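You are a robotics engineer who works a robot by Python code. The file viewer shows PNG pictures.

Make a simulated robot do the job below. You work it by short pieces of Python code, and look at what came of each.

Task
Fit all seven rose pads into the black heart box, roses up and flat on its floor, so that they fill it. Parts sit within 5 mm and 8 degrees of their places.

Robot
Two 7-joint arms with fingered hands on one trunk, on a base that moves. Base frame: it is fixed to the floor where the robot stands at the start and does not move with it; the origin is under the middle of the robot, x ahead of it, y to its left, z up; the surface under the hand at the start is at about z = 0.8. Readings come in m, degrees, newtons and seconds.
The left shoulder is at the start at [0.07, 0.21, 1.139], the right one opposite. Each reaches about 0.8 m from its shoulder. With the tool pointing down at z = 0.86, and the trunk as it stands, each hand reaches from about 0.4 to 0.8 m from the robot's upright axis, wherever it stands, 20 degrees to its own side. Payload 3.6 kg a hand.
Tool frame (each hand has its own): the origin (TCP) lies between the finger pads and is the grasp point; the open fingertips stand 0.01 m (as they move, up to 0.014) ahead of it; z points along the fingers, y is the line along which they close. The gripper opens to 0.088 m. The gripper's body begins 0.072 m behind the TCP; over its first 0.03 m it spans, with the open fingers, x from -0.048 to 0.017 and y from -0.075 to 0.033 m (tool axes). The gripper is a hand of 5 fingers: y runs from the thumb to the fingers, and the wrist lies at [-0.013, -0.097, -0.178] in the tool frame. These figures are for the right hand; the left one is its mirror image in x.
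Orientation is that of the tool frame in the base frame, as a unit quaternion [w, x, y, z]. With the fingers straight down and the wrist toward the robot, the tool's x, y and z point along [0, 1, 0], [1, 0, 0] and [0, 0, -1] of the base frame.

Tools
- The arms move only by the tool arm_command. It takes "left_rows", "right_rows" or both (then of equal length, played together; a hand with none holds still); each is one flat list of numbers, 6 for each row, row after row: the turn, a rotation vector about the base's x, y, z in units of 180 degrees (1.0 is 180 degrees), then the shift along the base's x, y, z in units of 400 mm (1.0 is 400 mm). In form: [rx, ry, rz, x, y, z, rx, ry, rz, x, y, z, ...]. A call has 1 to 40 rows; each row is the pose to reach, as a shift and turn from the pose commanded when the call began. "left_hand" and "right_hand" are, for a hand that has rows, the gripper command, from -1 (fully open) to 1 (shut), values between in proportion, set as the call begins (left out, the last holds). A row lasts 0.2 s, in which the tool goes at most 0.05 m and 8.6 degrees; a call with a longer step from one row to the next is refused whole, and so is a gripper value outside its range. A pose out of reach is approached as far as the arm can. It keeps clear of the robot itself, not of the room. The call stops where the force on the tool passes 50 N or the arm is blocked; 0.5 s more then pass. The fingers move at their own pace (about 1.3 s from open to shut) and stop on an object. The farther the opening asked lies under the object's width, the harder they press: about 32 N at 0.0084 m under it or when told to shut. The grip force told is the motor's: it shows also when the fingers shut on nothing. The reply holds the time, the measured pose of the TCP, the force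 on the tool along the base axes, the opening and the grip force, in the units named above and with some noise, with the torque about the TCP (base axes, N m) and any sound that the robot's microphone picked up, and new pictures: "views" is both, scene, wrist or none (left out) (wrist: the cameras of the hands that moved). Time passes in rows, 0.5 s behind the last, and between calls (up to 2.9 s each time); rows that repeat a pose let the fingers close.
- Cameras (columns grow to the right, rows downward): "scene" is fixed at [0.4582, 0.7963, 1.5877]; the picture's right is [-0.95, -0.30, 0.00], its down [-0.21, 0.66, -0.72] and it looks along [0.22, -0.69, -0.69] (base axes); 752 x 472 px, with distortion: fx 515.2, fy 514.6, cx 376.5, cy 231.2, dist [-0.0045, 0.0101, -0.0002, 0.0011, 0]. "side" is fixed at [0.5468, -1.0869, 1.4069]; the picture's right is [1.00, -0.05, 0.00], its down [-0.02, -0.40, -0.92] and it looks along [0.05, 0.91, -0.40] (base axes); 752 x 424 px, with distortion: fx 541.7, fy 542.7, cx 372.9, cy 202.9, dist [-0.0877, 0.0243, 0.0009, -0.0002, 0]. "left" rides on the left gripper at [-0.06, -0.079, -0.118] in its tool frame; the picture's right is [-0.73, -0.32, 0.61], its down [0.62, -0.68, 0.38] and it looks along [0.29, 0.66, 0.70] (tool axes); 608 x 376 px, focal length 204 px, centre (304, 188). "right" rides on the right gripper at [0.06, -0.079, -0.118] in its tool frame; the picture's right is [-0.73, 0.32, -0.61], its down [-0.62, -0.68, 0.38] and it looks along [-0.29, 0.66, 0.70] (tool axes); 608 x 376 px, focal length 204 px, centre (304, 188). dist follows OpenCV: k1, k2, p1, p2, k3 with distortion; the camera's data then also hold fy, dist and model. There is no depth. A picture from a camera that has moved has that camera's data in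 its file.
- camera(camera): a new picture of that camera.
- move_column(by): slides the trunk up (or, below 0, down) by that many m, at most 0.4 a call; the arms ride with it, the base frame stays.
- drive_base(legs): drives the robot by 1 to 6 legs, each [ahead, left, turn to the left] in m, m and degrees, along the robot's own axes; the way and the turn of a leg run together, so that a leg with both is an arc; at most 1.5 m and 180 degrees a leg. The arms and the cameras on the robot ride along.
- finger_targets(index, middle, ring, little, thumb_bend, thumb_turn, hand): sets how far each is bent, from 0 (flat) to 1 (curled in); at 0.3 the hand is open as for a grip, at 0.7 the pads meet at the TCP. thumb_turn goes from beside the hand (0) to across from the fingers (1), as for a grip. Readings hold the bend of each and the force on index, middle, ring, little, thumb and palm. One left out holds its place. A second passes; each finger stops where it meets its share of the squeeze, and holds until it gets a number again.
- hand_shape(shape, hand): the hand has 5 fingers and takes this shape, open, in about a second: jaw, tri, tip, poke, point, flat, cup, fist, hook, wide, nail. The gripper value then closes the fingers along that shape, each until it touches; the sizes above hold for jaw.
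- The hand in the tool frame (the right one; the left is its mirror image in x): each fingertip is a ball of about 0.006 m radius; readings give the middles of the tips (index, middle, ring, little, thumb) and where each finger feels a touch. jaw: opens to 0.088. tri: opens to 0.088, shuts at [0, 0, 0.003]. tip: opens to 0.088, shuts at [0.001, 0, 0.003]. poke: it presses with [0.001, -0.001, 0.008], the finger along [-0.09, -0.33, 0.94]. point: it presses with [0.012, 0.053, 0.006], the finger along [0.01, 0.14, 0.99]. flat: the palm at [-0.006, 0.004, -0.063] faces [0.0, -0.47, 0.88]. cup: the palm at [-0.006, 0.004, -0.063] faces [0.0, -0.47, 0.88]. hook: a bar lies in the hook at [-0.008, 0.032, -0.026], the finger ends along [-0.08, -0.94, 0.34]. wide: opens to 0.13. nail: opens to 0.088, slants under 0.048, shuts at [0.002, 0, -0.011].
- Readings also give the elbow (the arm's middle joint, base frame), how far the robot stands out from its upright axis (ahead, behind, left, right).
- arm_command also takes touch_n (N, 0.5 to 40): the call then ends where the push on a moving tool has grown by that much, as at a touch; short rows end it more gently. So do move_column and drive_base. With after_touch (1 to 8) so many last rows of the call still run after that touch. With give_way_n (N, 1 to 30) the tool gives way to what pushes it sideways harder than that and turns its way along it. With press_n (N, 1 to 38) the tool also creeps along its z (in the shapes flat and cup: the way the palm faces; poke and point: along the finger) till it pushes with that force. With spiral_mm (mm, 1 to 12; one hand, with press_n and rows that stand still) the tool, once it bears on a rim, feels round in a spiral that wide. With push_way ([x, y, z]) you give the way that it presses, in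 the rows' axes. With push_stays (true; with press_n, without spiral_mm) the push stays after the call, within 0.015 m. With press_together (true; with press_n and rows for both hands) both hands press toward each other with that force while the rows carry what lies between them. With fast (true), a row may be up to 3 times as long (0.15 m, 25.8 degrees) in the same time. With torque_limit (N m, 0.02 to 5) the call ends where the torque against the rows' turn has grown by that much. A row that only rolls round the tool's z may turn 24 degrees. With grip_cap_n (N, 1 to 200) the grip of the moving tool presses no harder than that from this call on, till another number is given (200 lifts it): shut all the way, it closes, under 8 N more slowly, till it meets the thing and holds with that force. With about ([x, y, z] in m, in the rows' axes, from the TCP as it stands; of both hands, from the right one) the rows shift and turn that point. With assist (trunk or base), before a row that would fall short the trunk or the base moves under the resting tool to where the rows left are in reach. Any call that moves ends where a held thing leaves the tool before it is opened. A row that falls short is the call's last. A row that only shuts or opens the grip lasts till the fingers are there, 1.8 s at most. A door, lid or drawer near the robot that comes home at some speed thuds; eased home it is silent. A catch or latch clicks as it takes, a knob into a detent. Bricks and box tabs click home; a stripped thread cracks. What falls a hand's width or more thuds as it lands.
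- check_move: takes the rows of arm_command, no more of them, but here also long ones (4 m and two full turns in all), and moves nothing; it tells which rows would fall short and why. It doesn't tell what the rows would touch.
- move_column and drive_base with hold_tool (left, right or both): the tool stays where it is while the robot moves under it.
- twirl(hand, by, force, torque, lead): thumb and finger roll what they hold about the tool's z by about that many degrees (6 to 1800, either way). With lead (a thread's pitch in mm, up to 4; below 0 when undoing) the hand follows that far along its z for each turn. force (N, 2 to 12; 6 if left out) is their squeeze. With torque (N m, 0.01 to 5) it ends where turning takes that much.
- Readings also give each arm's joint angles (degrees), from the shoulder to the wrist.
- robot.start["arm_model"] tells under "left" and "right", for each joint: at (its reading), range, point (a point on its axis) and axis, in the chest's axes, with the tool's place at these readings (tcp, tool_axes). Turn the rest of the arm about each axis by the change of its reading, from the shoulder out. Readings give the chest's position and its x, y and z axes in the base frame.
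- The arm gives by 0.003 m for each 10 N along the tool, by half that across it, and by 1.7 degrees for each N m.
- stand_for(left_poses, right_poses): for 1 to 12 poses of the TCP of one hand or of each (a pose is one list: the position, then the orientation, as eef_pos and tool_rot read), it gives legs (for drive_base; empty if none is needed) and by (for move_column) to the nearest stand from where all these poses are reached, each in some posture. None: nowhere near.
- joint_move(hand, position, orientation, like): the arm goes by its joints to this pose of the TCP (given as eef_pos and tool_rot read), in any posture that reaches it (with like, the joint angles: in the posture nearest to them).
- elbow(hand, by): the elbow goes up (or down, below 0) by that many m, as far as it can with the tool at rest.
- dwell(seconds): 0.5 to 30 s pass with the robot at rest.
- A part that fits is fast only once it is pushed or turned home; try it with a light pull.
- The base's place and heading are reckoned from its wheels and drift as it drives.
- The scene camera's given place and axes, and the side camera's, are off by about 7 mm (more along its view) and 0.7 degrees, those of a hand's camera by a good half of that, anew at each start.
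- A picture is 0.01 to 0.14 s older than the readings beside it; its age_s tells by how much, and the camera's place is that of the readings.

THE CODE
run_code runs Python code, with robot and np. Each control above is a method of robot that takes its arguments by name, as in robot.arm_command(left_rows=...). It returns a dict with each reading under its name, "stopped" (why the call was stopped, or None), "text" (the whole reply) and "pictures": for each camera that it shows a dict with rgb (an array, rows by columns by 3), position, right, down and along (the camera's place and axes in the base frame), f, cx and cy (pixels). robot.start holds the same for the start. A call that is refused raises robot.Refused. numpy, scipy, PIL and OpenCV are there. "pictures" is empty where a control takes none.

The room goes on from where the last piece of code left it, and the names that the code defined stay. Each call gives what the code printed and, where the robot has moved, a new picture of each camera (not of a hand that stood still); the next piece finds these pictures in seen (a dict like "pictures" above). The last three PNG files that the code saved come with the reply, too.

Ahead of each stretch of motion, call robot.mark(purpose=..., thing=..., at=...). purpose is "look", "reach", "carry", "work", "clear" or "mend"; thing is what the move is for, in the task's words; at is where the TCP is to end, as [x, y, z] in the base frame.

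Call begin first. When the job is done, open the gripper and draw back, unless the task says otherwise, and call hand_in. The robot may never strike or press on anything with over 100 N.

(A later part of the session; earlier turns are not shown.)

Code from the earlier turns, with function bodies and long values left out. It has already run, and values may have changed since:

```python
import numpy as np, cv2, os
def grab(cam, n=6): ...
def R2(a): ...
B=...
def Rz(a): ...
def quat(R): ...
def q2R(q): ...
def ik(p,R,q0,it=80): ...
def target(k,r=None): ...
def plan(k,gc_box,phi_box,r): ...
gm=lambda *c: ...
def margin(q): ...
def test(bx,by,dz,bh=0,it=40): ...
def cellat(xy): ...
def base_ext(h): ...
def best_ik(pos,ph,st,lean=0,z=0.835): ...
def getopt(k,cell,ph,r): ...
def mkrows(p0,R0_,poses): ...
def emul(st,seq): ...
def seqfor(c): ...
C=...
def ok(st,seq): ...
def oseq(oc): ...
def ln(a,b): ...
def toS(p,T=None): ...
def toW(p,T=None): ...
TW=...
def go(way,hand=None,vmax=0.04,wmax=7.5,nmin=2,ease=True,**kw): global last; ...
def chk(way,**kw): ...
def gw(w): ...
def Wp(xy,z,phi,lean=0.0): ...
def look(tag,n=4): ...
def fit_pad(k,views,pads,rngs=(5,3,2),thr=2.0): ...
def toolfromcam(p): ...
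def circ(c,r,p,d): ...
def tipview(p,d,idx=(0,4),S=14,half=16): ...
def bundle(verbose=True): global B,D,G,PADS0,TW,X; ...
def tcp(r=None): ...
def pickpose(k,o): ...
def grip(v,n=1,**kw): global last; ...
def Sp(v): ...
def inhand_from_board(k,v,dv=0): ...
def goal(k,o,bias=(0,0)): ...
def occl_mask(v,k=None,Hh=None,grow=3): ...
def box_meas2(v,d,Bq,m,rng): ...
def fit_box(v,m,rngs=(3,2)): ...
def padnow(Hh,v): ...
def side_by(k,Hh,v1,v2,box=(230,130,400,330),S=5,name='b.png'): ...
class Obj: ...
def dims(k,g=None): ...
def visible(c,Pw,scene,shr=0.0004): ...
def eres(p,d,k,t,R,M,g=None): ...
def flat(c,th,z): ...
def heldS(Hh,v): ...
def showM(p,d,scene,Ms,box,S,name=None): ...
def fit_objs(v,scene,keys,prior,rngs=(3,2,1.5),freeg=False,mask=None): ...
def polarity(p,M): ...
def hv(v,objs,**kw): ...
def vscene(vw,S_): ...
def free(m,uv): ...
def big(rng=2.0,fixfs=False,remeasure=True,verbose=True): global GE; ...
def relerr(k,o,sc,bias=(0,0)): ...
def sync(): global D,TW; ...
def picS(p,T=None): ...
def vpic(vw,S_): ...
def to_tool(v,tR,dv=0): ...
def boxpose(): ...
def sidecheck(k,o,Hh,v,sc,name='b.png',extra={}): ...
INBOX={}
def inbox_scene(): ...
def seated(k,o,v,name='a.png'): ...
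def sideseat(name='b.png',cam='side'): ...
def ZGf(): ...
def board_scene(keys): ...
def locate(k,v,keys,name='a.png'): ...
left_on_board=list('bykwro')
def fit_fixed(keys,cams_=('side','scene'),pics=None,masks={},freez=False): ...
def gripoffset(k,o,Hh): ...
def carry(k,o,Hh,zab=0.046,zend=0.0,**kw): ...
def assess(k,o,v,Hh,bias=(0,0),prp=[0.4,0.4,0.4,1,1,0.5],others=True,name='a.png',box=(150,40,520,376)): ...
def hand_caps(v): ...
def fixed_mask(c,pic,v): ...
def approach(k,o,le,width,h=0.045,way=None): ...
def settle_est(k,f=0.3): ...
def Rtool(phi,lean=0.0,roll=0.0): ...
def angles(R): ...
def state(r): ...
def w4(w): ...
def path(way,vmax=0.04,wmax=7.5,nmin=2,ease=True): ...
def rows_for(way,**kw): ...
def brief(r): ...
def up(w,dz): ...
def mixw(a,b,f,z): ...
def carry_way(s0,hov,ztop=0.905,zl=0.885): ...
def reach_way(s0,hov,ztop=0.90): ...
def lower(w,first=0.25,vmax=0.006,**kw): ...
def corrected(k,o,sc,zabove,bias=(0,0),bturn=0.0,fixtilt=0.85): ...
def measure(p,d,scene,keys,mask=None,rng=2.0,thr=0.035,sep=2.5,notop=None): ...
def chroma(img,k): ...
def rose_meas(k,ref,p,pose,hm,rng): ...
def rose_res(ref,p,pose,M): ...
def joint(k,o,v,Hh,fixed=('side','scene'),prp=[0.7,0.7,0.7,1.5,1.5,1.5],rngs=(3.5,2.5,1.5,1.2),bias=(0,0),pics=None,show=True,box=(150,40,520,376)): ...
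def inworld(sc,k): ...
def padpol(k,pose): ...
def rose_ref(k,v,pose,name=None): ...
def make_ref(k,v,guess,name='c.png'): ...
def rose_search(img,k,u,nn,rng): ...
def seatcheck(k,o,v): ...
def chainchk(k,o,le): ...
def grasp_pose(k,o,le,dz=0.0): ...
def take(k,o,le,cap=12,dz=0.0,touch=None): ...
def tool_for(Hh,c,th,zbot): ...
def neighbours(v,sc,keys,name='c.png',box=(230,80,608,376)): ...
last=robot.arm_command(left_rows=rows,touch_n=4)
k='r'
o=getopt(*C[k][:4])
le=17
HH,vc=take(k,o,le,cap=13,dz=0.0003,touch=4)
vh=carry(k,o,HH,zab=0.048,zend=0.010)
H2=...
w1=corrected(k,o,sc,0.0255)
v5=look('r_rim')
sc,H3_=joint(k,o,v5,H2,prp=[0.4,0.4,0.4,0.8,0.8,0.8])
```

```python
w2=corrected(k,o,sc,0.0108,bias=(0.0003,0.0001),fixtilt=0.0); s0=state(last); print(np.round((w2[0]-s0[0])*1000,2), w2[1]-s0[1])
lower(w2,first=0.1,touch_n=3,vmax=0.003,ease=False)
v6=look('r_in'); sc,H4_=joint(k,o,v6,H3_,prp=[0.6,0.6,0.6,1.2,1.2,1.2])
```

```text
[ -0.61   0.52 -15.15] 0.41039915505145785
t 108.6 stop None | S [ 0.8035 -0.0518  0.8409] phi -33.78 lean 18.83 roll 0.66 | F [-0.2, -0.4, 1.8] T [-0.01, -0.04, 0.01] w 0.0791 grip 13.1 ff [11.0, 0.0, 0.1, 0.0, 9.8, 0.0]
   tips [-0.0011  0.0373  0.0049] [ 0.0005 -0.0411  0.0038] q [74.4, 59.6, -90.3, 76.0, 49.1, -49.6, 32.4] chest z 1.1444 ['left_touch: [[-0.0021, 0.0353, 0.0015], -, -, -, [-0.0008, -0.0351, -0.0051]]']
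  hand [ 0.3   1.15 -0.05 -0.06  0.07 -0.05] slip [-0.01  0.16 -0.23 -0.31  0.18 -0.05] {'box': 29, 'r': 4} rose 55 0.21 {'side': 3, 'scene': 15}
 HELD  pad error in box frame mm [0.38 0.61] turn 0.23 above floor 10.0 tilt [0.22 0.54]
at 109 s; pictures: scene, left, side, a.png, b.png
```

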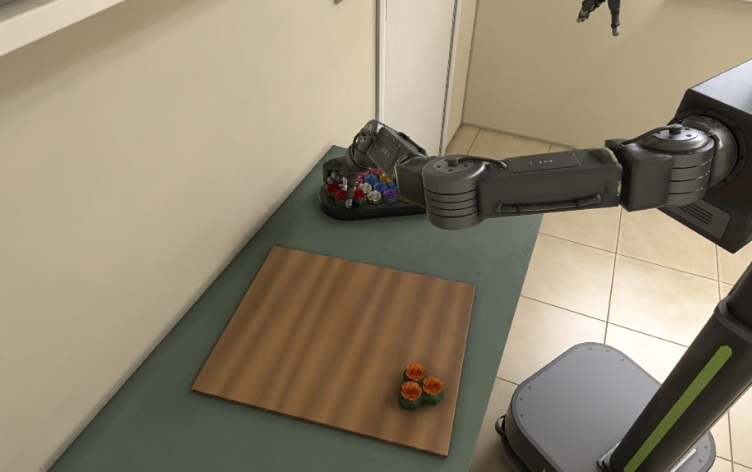

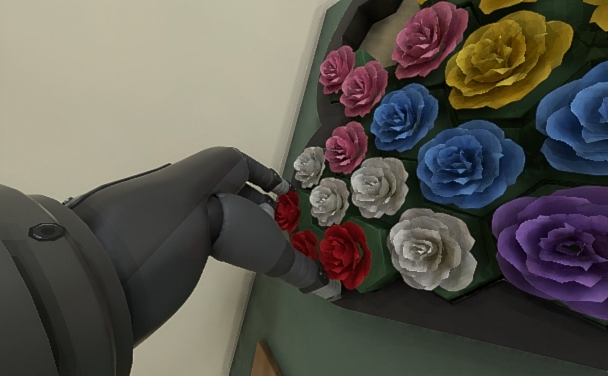

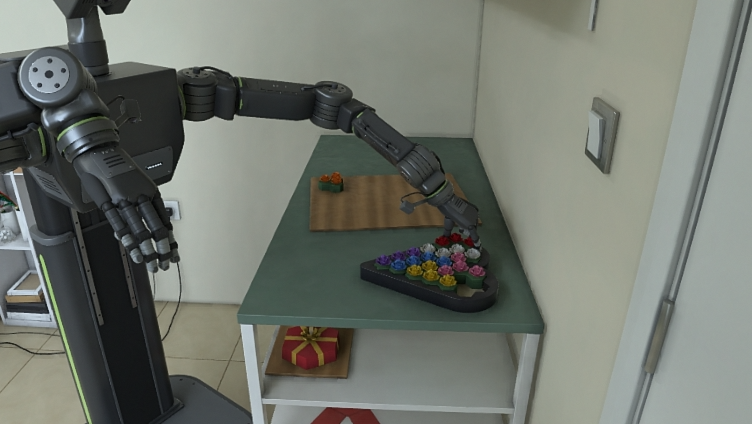

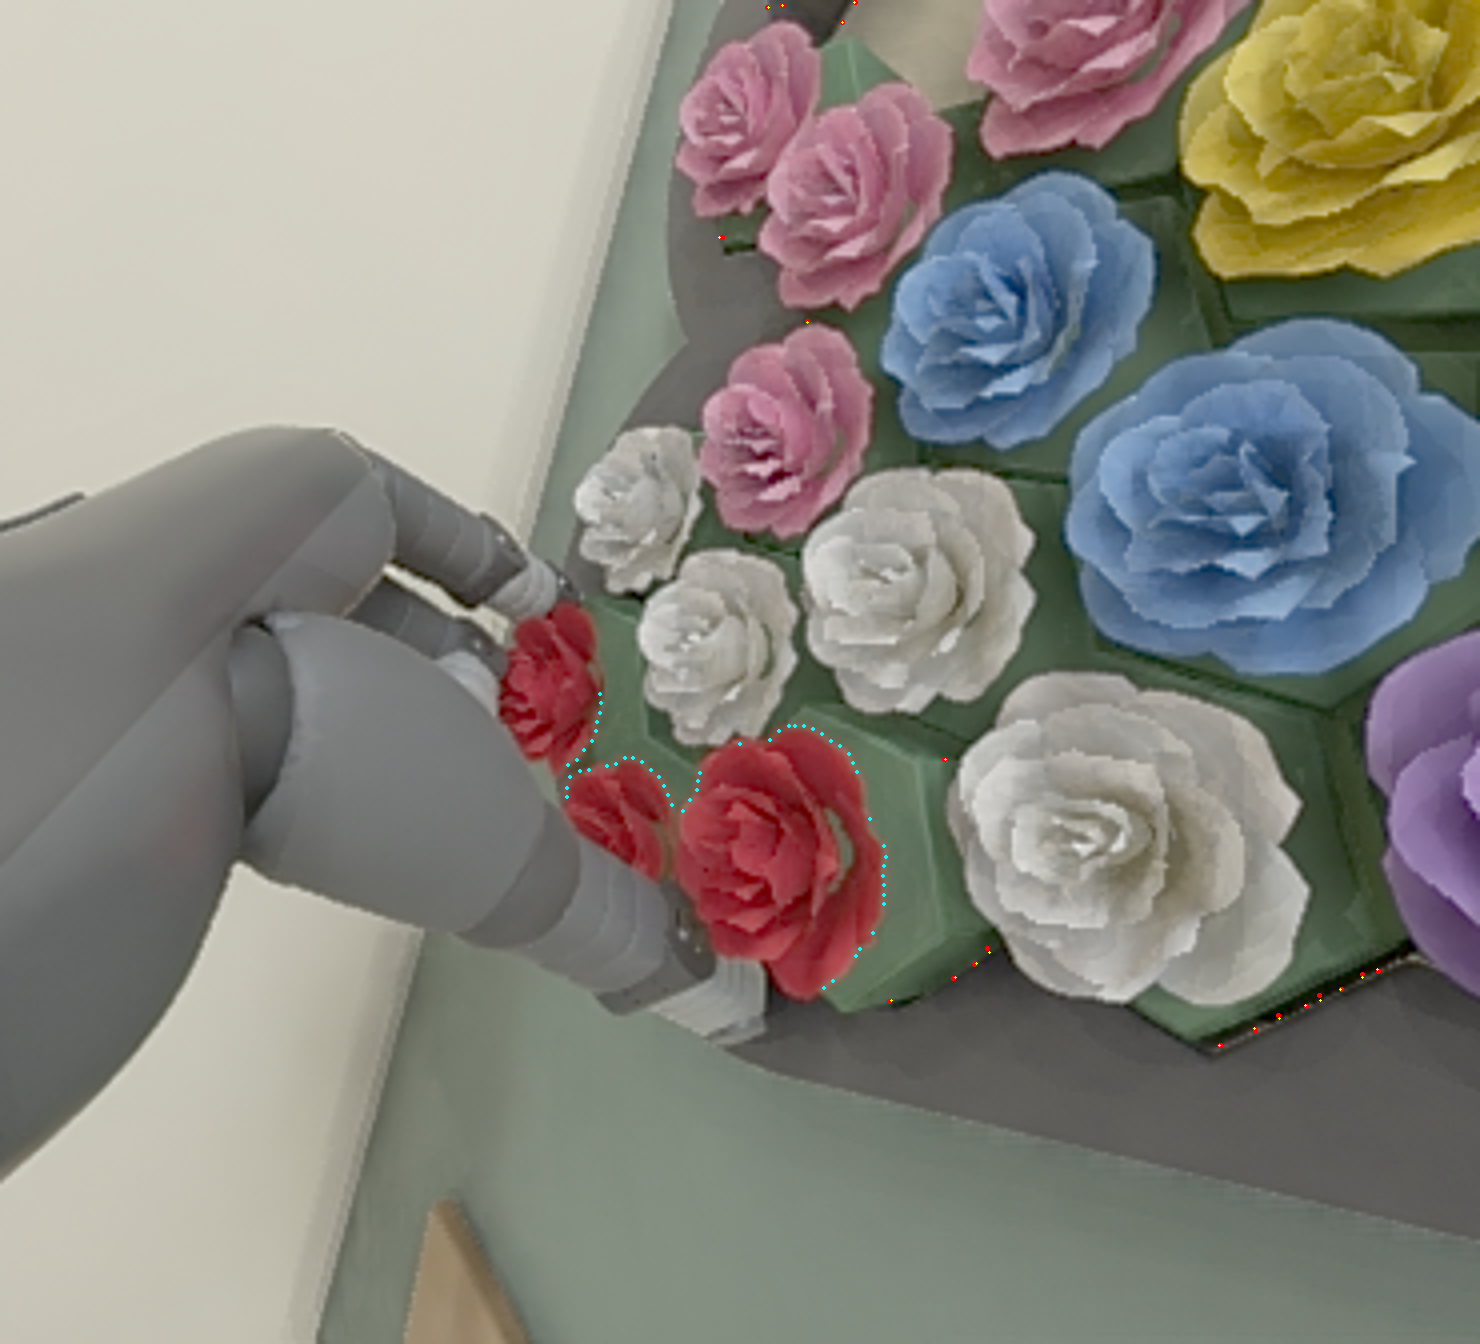

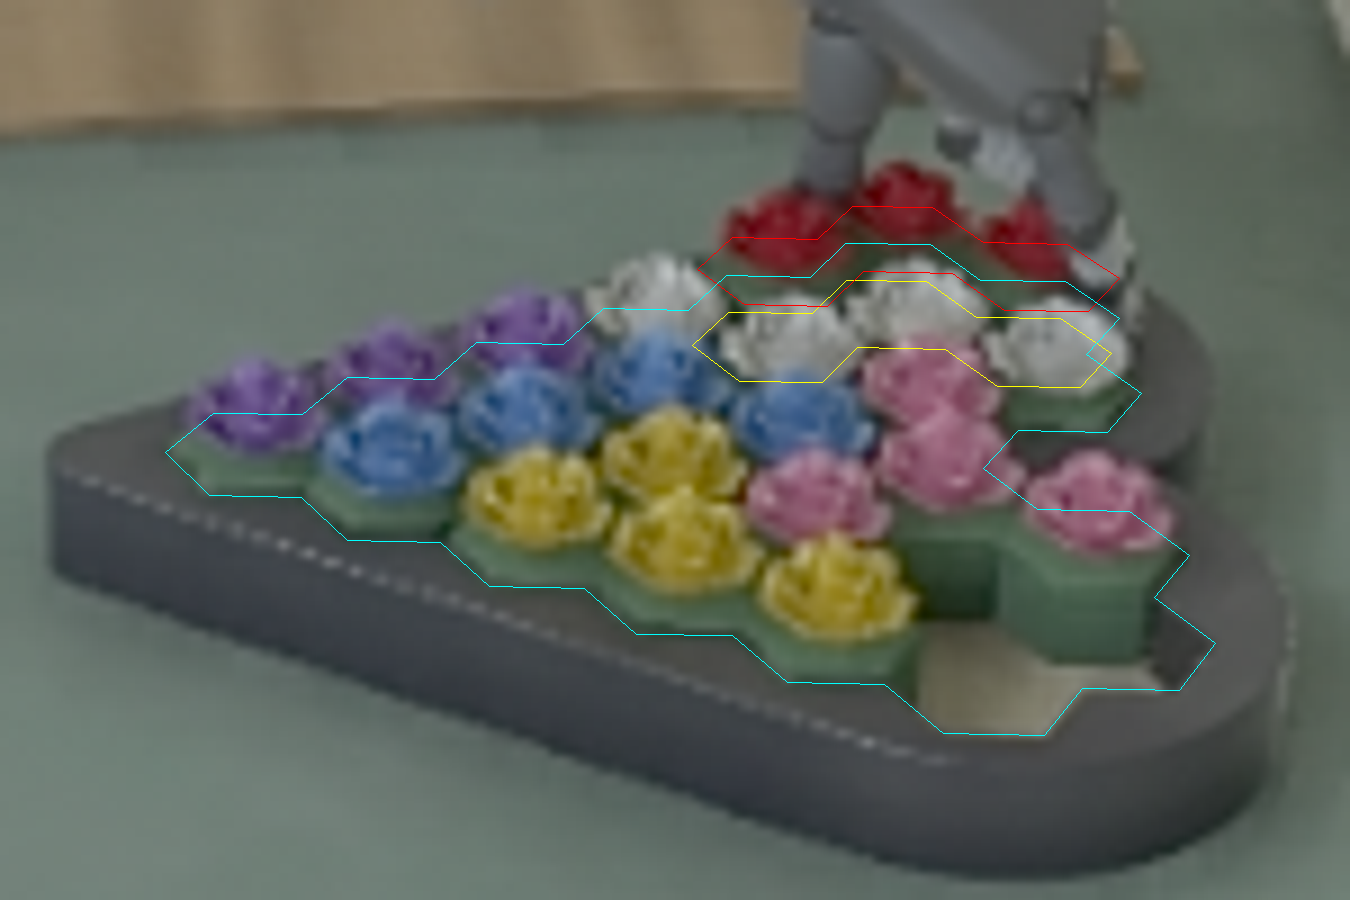

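```python
robot.mark(purpose='clear',thing='red rose pad',at=[float(x) for x in state(last)[0]])
grip(gw(0.086))
vr=look('r_rel'); sc=seatcheck(k,o,vr)
```

```text
t 113.7 stop None | S [ 0.8036 -0.0515  0.8403] phi -33.75 lean 18.83 roll 0.76 | F [0.7, -0.4, 0.4] T [-0.01, -0.01, 0.04] w 0.0795 grip 0.1 ff [0.3, 0.0, 0.0, 0.0, 0.0, 0.1]
   tips [-0.0004  0.0414  0.0046] [ 0.0002 -0.0433  0.0032] q [74.3, 59.6, -90.3, 76.0, 49.2, -49.6, 32.4] chest z 1.1444 []
  hand [ 1.17  0.41 -0.2   0.06  0.05 -0.15] slip [-0.14 -1.13  1.26 -0.16 -0.16  1.34] {'box': 31, 'r': 0} rose 61 0.16 {'side': 0, 'scene': 3}
 HELD  pad error in box frame mm [ 1.2  -1.02] turn 1.19 above floor 1.0 tilt [-0.12  0.09]
  pad error in box frame mm [ 1.2  -1.02] turn 1.19 above floor 1.0 tilt [-0.12  0.09]
at 116 s; pictures: scene, side, a.png, b.png
```

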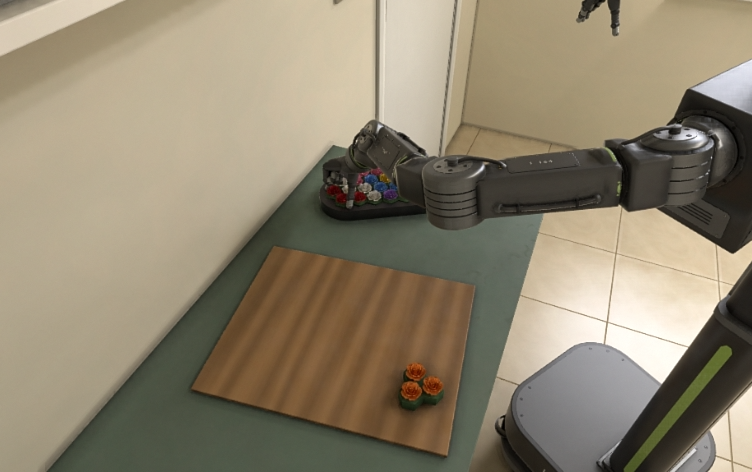

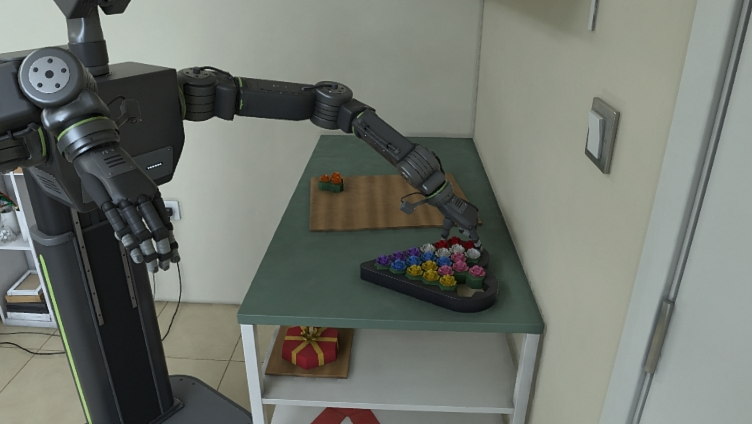

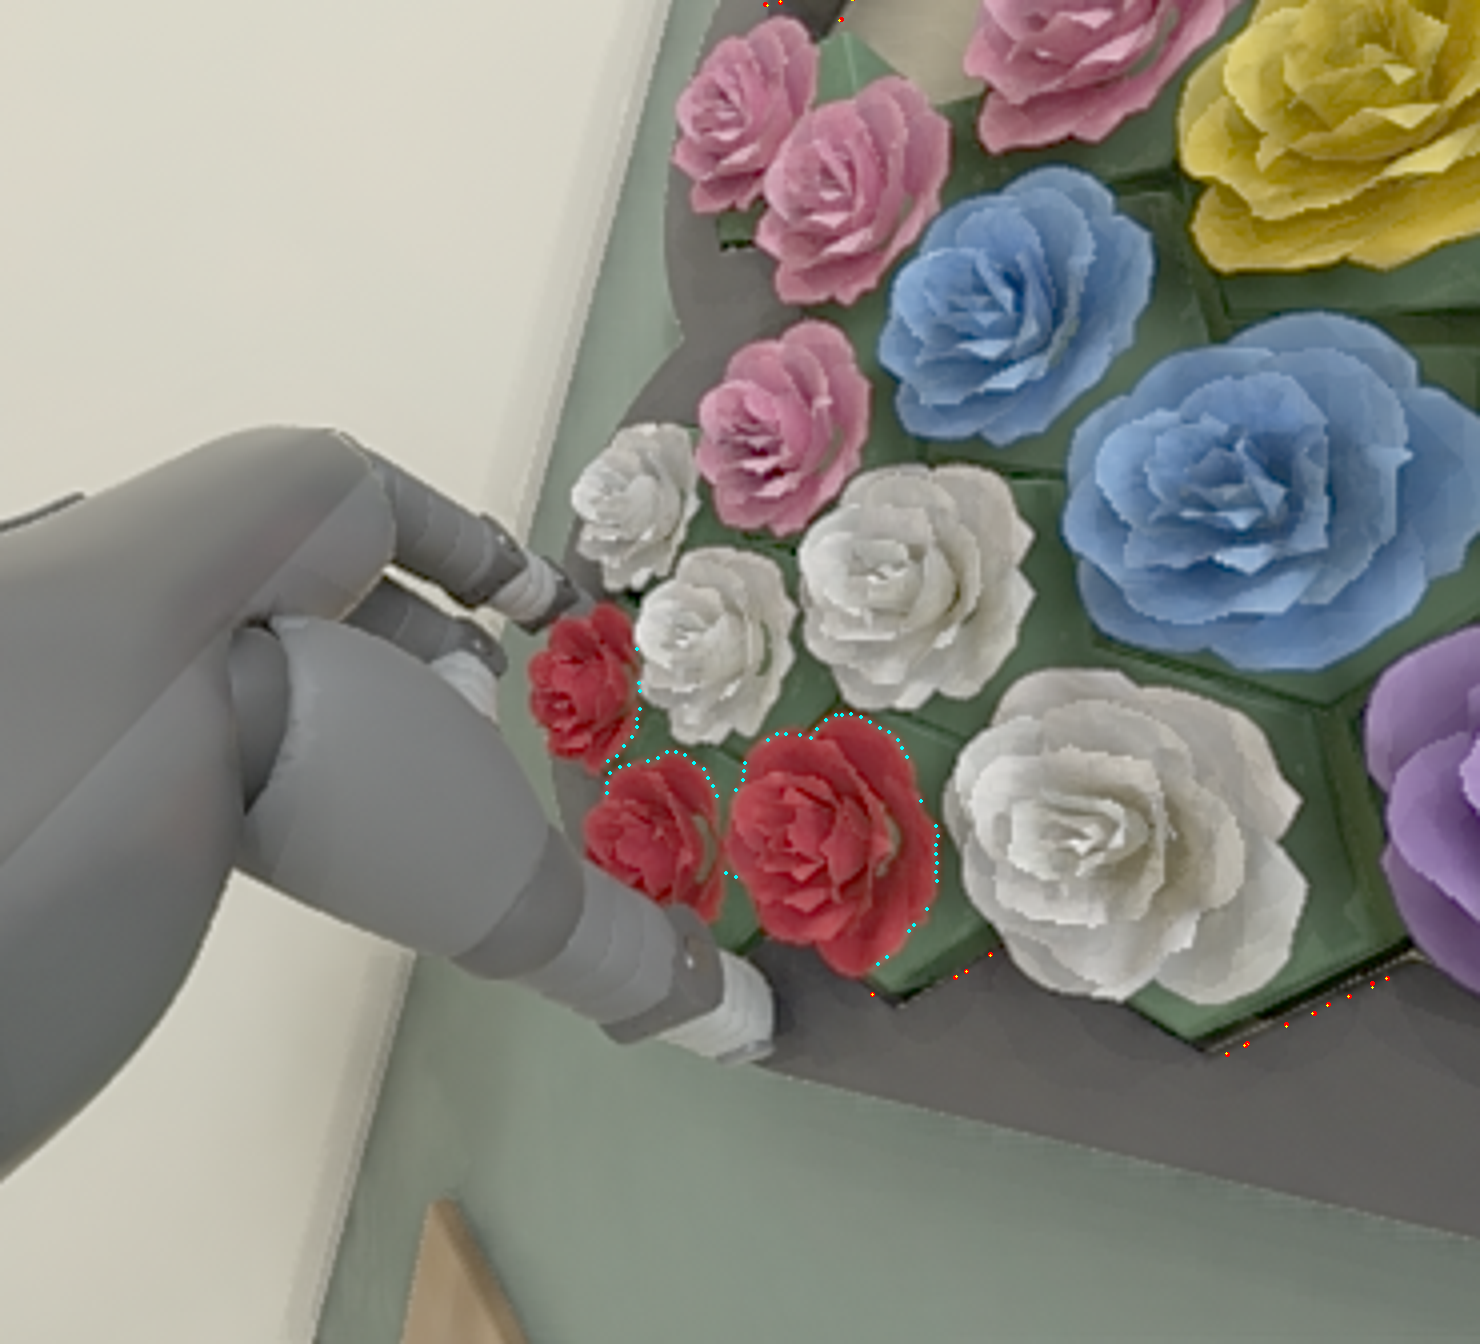

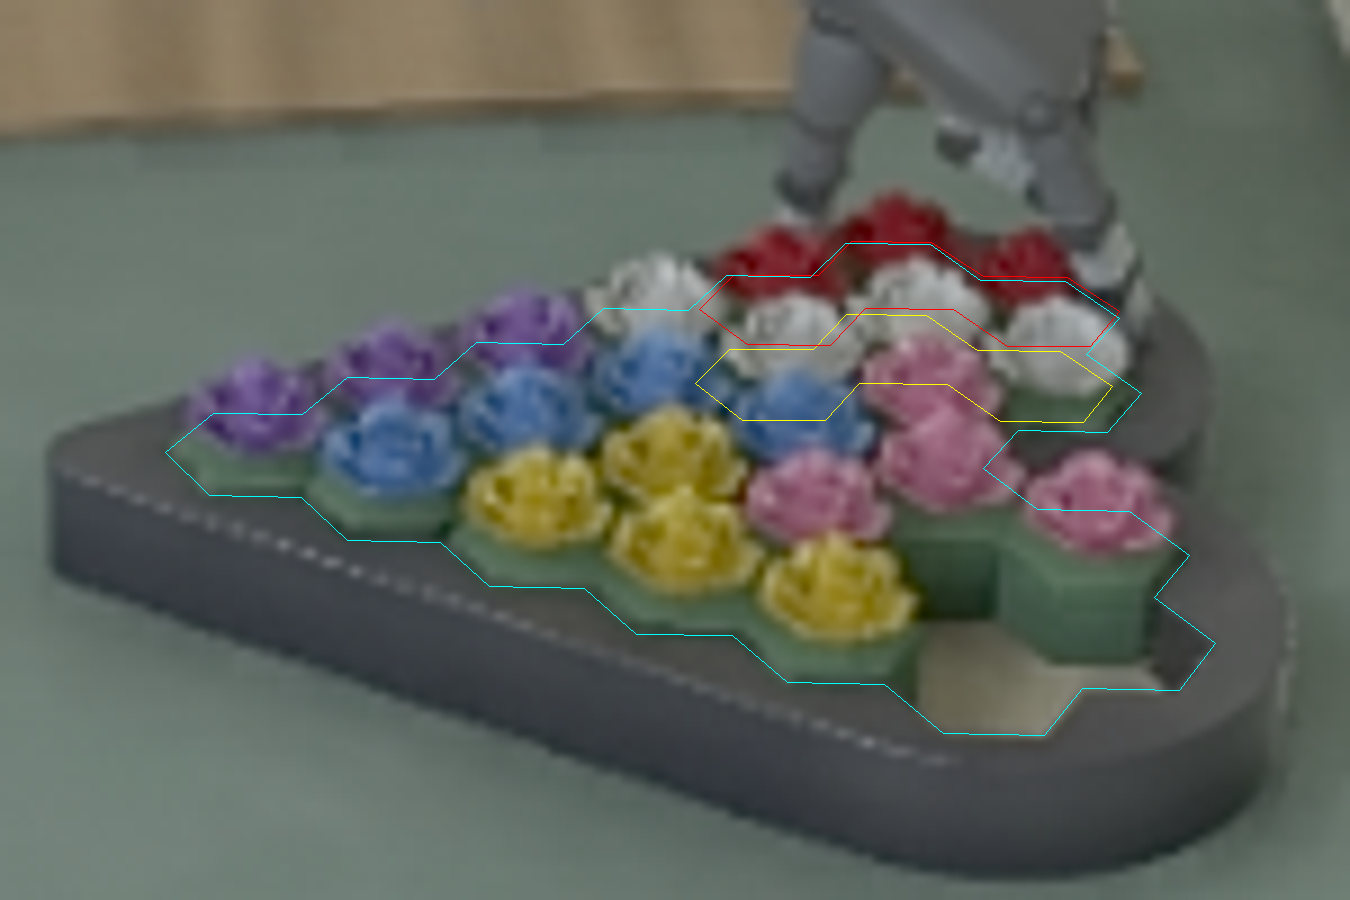

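```python
INBOX['r']=dict(c=target('r')[0]+np.array([0.0004,-0.0003]),th=-59.6)
k='o'; o=getopt(*C[k][:4]); print(o)
for le in (-7,-3,0,3,6): chainchk(k,o,le)
```

```text
{'gl': array([-0.0052, -0.009 ]), 'pick': array([0.505 , 0.3497]), 'place': array([ 0.786 , -0.2108]), 'phk': np.float64(-27.64967662489343), 'php': np.float64(24.999005599034767), 'r': 60, 'g': array([ 0.1715, -0.081 ]), 'ph': 30, 'n': 2, 'offc': np.float64(0.010392304845413269), 'alo': np.float64(4.840071245028177e-18), 'thumb': '#', 'finger': '#', 'cell': (5, 0)}
o -7 every row is in reach
o -3 every row is in reach
o 0 every row is in reach
o 3 every row is in reach
o 6 left hand would fall short: row 13 (row 13: the arm is stretched; short by 0.034 m and 0.0 degrees; the last pose is in reach with the trunk moved by -0.05 m; with assist the robot looks for a place from which the rows are in reac
at 119 s; pictures: scene, side
```

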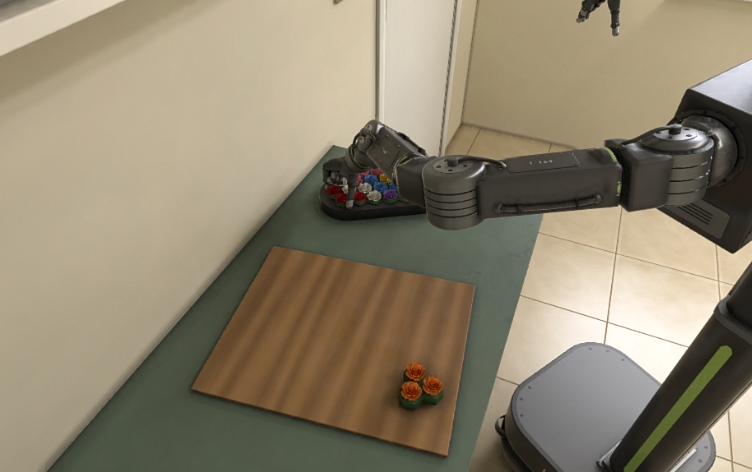

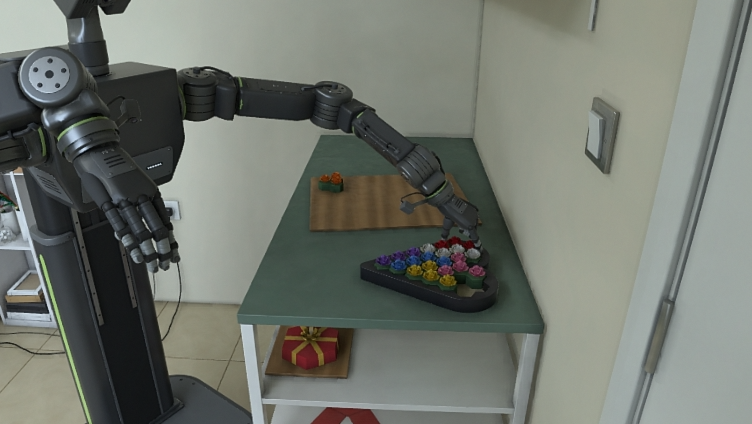

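```python
def finechk(le,dxy=(0,0),dle=0,dzp=0.0):
    gp=grasp_pose(k,o,le,0.0015); R=Rtool(o['ph']+B['th'],le); pl=(toW(np.r_[B['c']+R2(B['th'])@o['g']+np.array(dxy),B['zf']+0.0185+0.009+dzp]-R@[0,0,0.0022]),o['ph']+B['th']-TW[3],le+dle)
    Q1=path([state(last)]+reach_way(state(last),up(gp,0.045)),vmax=0.05,wmax=8,ease=False); Q2=path([gp]+carry_way(gp,up(pl,0.039)),vmax=0.05,wmax=8,ease=False)
    w=[(q[:3],Rtool(*q[3:])) for q in Q1]+[(a[0],Rtool(*a[1:])) for a in (up(gp,0.022),gp)]+[(q[:3],Rtool(*q[3:])) for q in Q2]+[(a[0],Rtool(*a[1:])) for a in (up(pl,0.02),pl)]
    t=robot.check_move(left_rows=mkrows(*tcp(last),w))['text'].split('\n')[0]; print(le,dxy,dle,len(w),t[:260])
for le in (-3,0,2):
    finechk(le); finechk(le,(0.006,-0.004),2,-0.004); finechk(le,(0.015,-0.01),3,-0.004)
```

```text
-3 (0, 0) 0 29 every row is in reach
-3 (0.006, -0.004) 2 29 every row is in reach
-3 (0.015, -0.01) 3 29 left hand would fall short: row 28, 29 (row 28: the arm is stretched; short by 0.015 m and 0.0 degrees; the last pose is in reach with the trunk moved by -0.05 m; with assist the robot looks for a place from which the rows are in reach)
0 (0, 0) 0 29 every row is in reach
0 (0.006, -0.004) 2 29 left hand would fall short: row 29 (row 29: the arm is stretched; short by 0.009 m and 0.0 degrees; the last pose is in reach with the trunk moved by -0.05 m; with assist the robot looks for a place from which the rows are in reach)
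0 (0.015, -0.01) 3 29 left hand would fall short: row 27, 28, 29 (row 27: the arm is stretched; short by 0.009 m and 1.0 degrees; no clear posture reaches the last pose from here; it does with the base 0.1 m ahead and 0.0 to the left; it does with the tool turned by [-10.0, -28.0, 
2 (0, 0) 0 29 every row is in reach
2 (0.006, -0.004) 2 29 left hand would fall short: row 28, 29 (row 28: the arm is stretched; short by 0.015 m and 0.0 degrees; the last pose is in reach with the trunk moved by -0.05 m; with assist the robot looks for a place from which the rows are in reach)
2 (0.015, -0.01) 3 29 left hand would fall short: row 27, 28, 29 (row 27: the arm is stretched; short by 0.016 m and 1.0 degrees; no clear posture reaches the last pose from here; it does with the base 0.1 m ahead and 0.0 to the left; it does with the tool turned by [-27.0, -13.0,
at 121 s; pictures: scene, side
```

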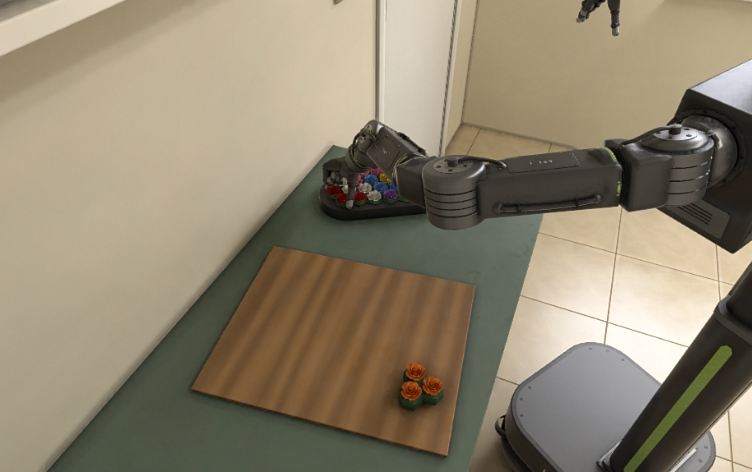

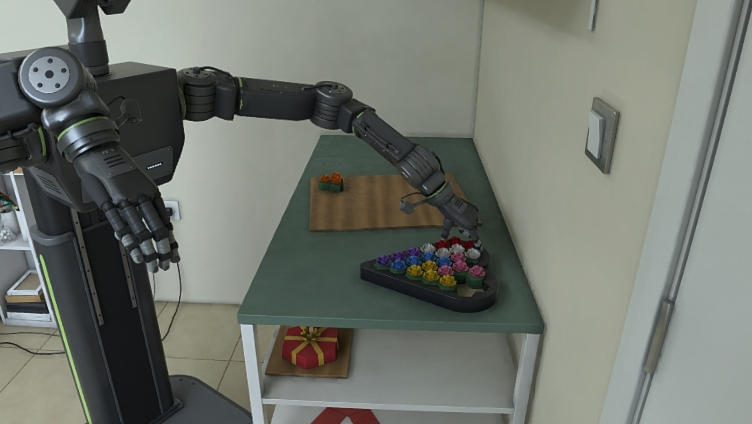

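```python
le=-3
v1=approach(k,o,le,0.086)
settle_est(k,0.5)
pics={c:grab(c,10) for c in ('side','scene')}
sideseat(); sideseat('c.png','scene');
```

```text
16 every row is in reach
t 127.2 stop None | S [0.508  0.3468 0.8721] phi -26.35 lean -2.95 roll -0.17 | F [0.6, -0.4, 0.4] T [0.02, -0.03, 0.02] w 0.0798 grip 0.0 ff [0.0, 0.0, 0.0, 0.1, 0.0, 0.1]
   tips [-0.0015  0.0475  0.003 ] [-0.0001 -0.0491  0.0006] q [86.6, 146.4, -107.8, 110.1, 112.5, -39.9, -39.6] chest z 1.1455 []
   o 20 d [ 0.68  0.19  0.03  0.    0.   -0.63] sd [0.22 0.12 0.37 0.05 0.05 0.24] med px 0.11
  located o {'c': array([0.5129, 0.3567]), 'th': np.float64(2.3466752285174066)} shift mm [0.7 0.2]
at 133 s; pictures: scene, left, side, a.png, b.png, c.png
```

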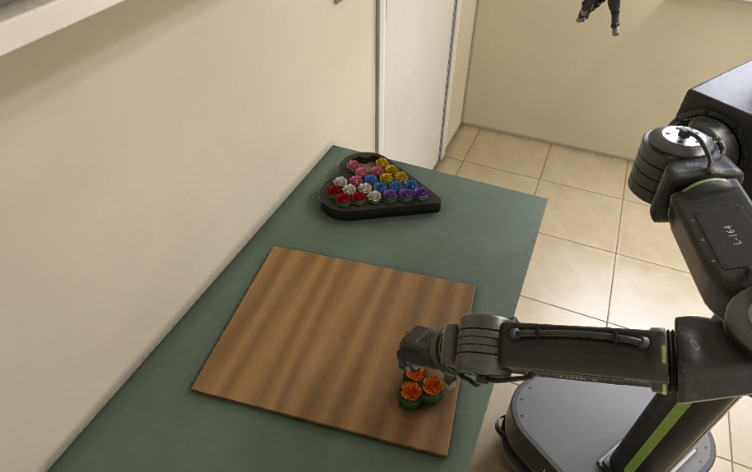

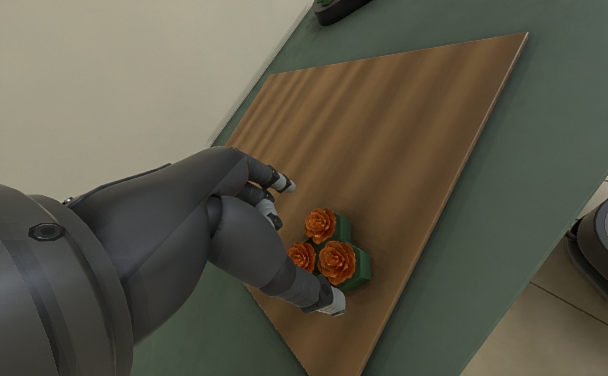

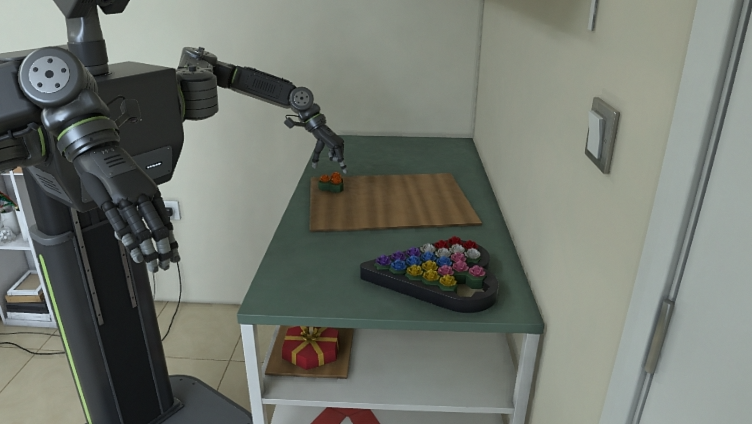

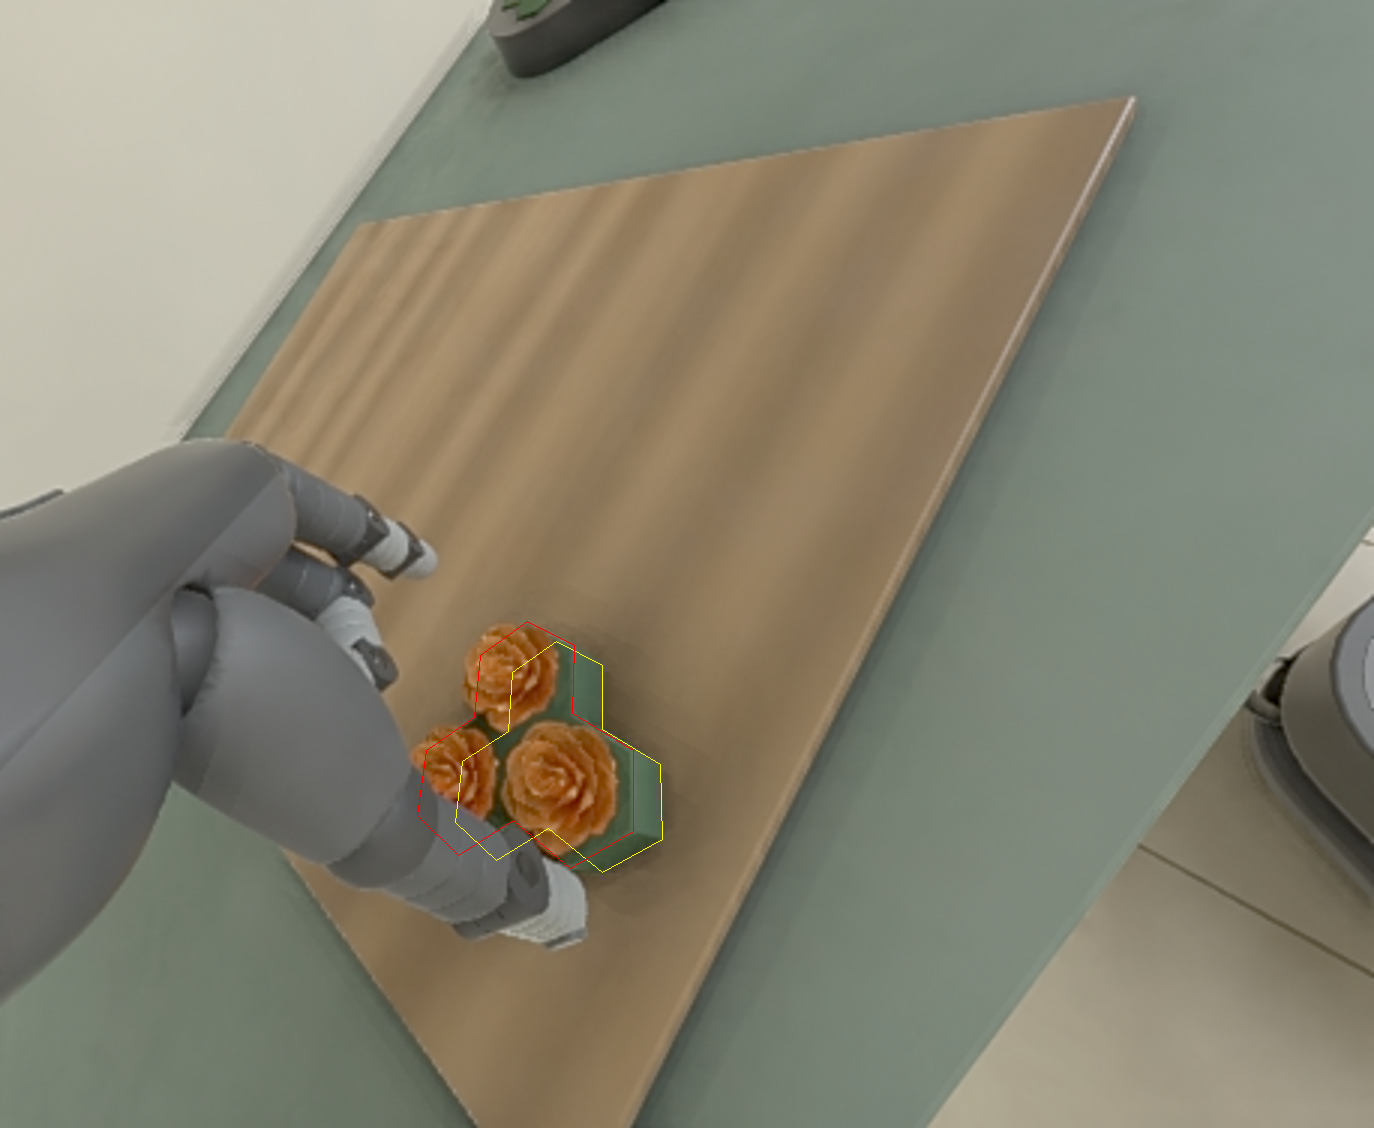

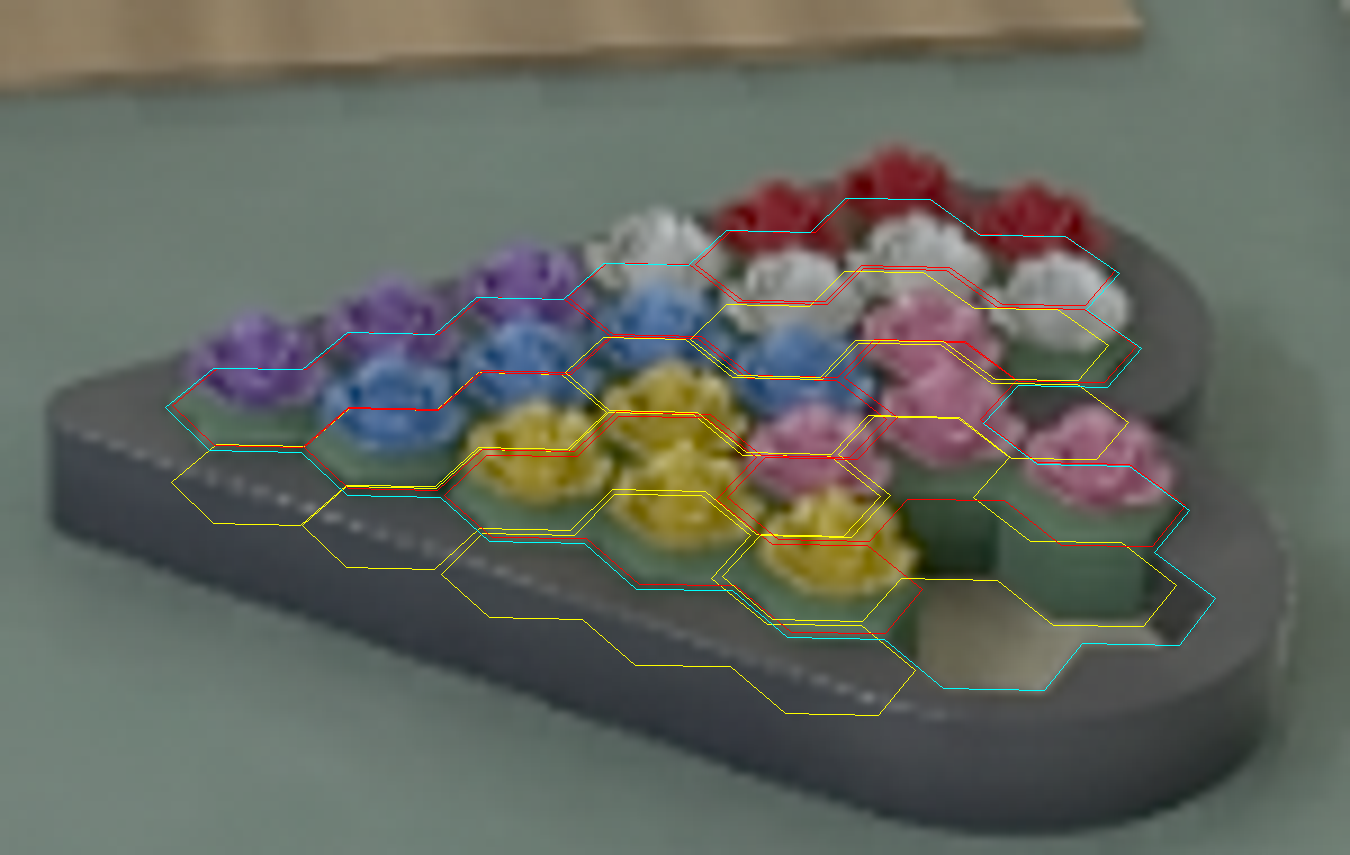

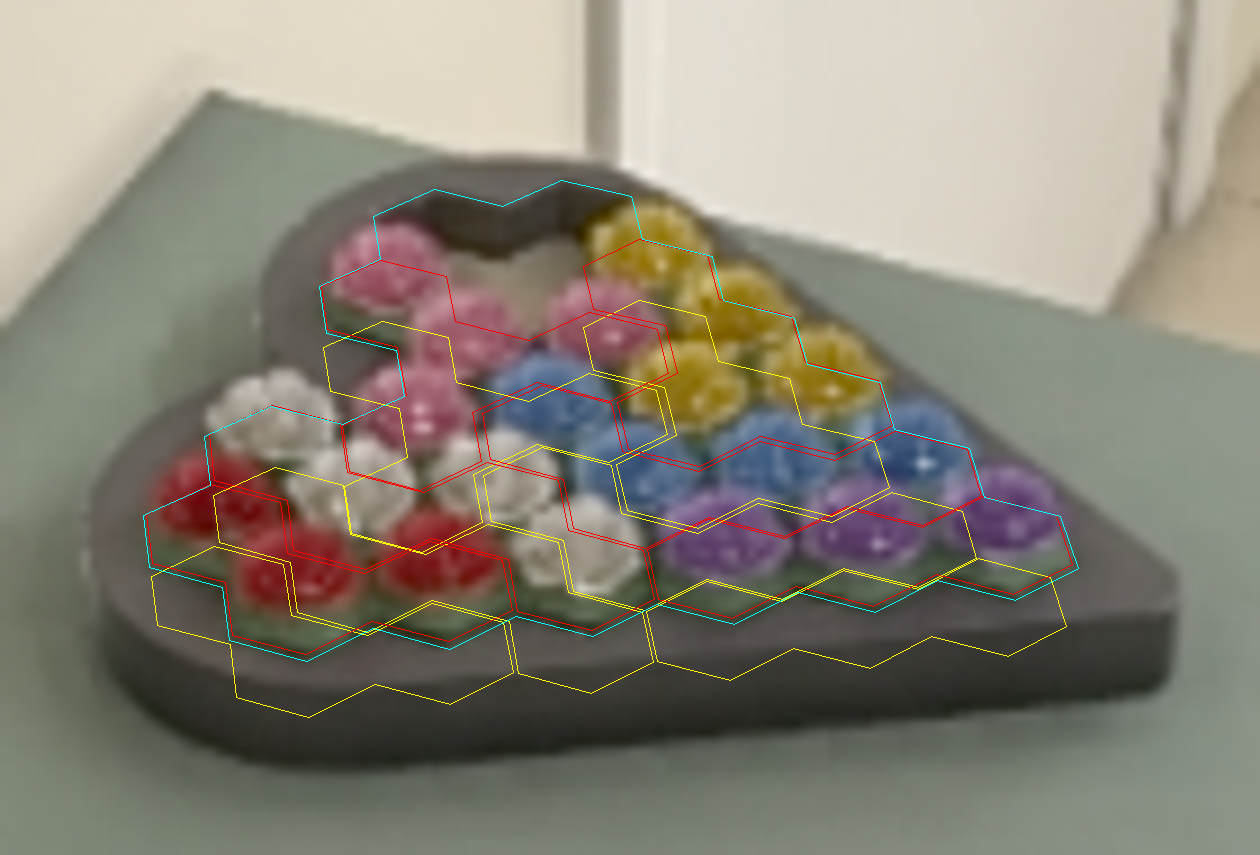

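```python
gp=grasp_pose(k,o,le,0.002); print(gp, state(last))
R=Rtool(o['ph']+B['th'],le); pl=(toW(np.r_[B['c']+R2(B['th'])@o['g']+np.array([0.004,-0.003]),B['zf']+0.0185+0.006]-R@[0,0,0.0022]),o['ph']+B['th']-TW[3],le+2)
Q2=path([gp]+carry_way(gp,up(pl,0.042)),vmax=0.036)
w=[(a[0],Rtool(*a[1:])) for a in (up(gp,0.022),gp)]+[(q[:3],Rtool(*q[3:])) for q in Q2]+[(a[0],Rtool(*a[1:])) for a in (up(pl,0.02),pl)]
t=robot.check_move(left_rows=mkrows(*tcp(last),w))['text'].split('\n')[0]; print(len(w),t)
if t.startswith('every'): HH,vc=take(k,o,le,cap=13,dz=0.002,touch=4)
```

```text
(array([0.504 , 0.3511, 0.8301]), np.float64(-26.681280232580285), -3) (array([0.5036, 0.3506, 0.8726]), np.float64(-26.35350576848606), np.float64(-2.9541700237331754), np.float64(-0.17339355299063816))
25 every row is in reach
t 137.4 stop None | S [0.5082 0.3482 0.8302] phi -26.23 lean -2.86 roll -0.13 | F [0.1, 0.4, 0.5] T [-0.02, 0.01, -0.03] w 0.0798 grip 0.0 ff [0.0, 0.0, 0.1, 0.1, 0.1, 0.1]
   tips [-0.0015  0.0475  0.003 ] [-0.0001 -0.0491  0.0006] q [84.6, 142.1, -115.9, 106.8, 118.2, -31.1, -46.6] chest z 1.143 []
   o 17 d [-0.42  0.37  1.56 -0.   -0.    0.12] sd [0.34 0.12 0.69 0.05 0.05 0.22] med px 0.07
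  located o {'c': array([0.5121, 0.357 ]), 'th': np.float64(2.782661558291395)} shift mm [-0.4  0.4]
   o 18 d [-0.09 -0.    0.22  0.   -0.    0.04] sd [0.23 0.11 0.43 0.03 0.03 0.21] med px 0.09
  rose points 51 grip point [ 0.0002 -0.0007  0.02  ]
  grip point, level axes [-0.0008 -0.0007  0.02  ]
t 141.6 stop None | S [0.5077 0.3481 0.8302] phi -26.25 lean -2.82 roll -0.04 | F [-0.1, 0.5, 3.2] T [0.07, 0.06, -0.03] w 0.0731 grip 12.9 ff [11.7, 0.0, 0.0, 0.0, 12.0, 0.1]
   tips [0.     0.0384 0.0047] [ 0.0001 -0.0401  0.0026] q [84.5, 142.1, -115.9, 106.8, 118.1, -31.1, -46.5] chest z 1.1431 ['left_touch: [[-0.0021, 0.0343, -0.009], -, -, -, [0.0001, -0.037, 0.0024]]']
   o 12 d [-1.27  1.31  0.08  0.01 -0.03 -1.86] sd [0.34 0.15 0.5  0.3  0.3  0.36] med px 0.09
  grip point in tool [ 0.001  -0.0023  0.0198]
at 142 s; pictures: scene, left, side, c.png, a.png
```

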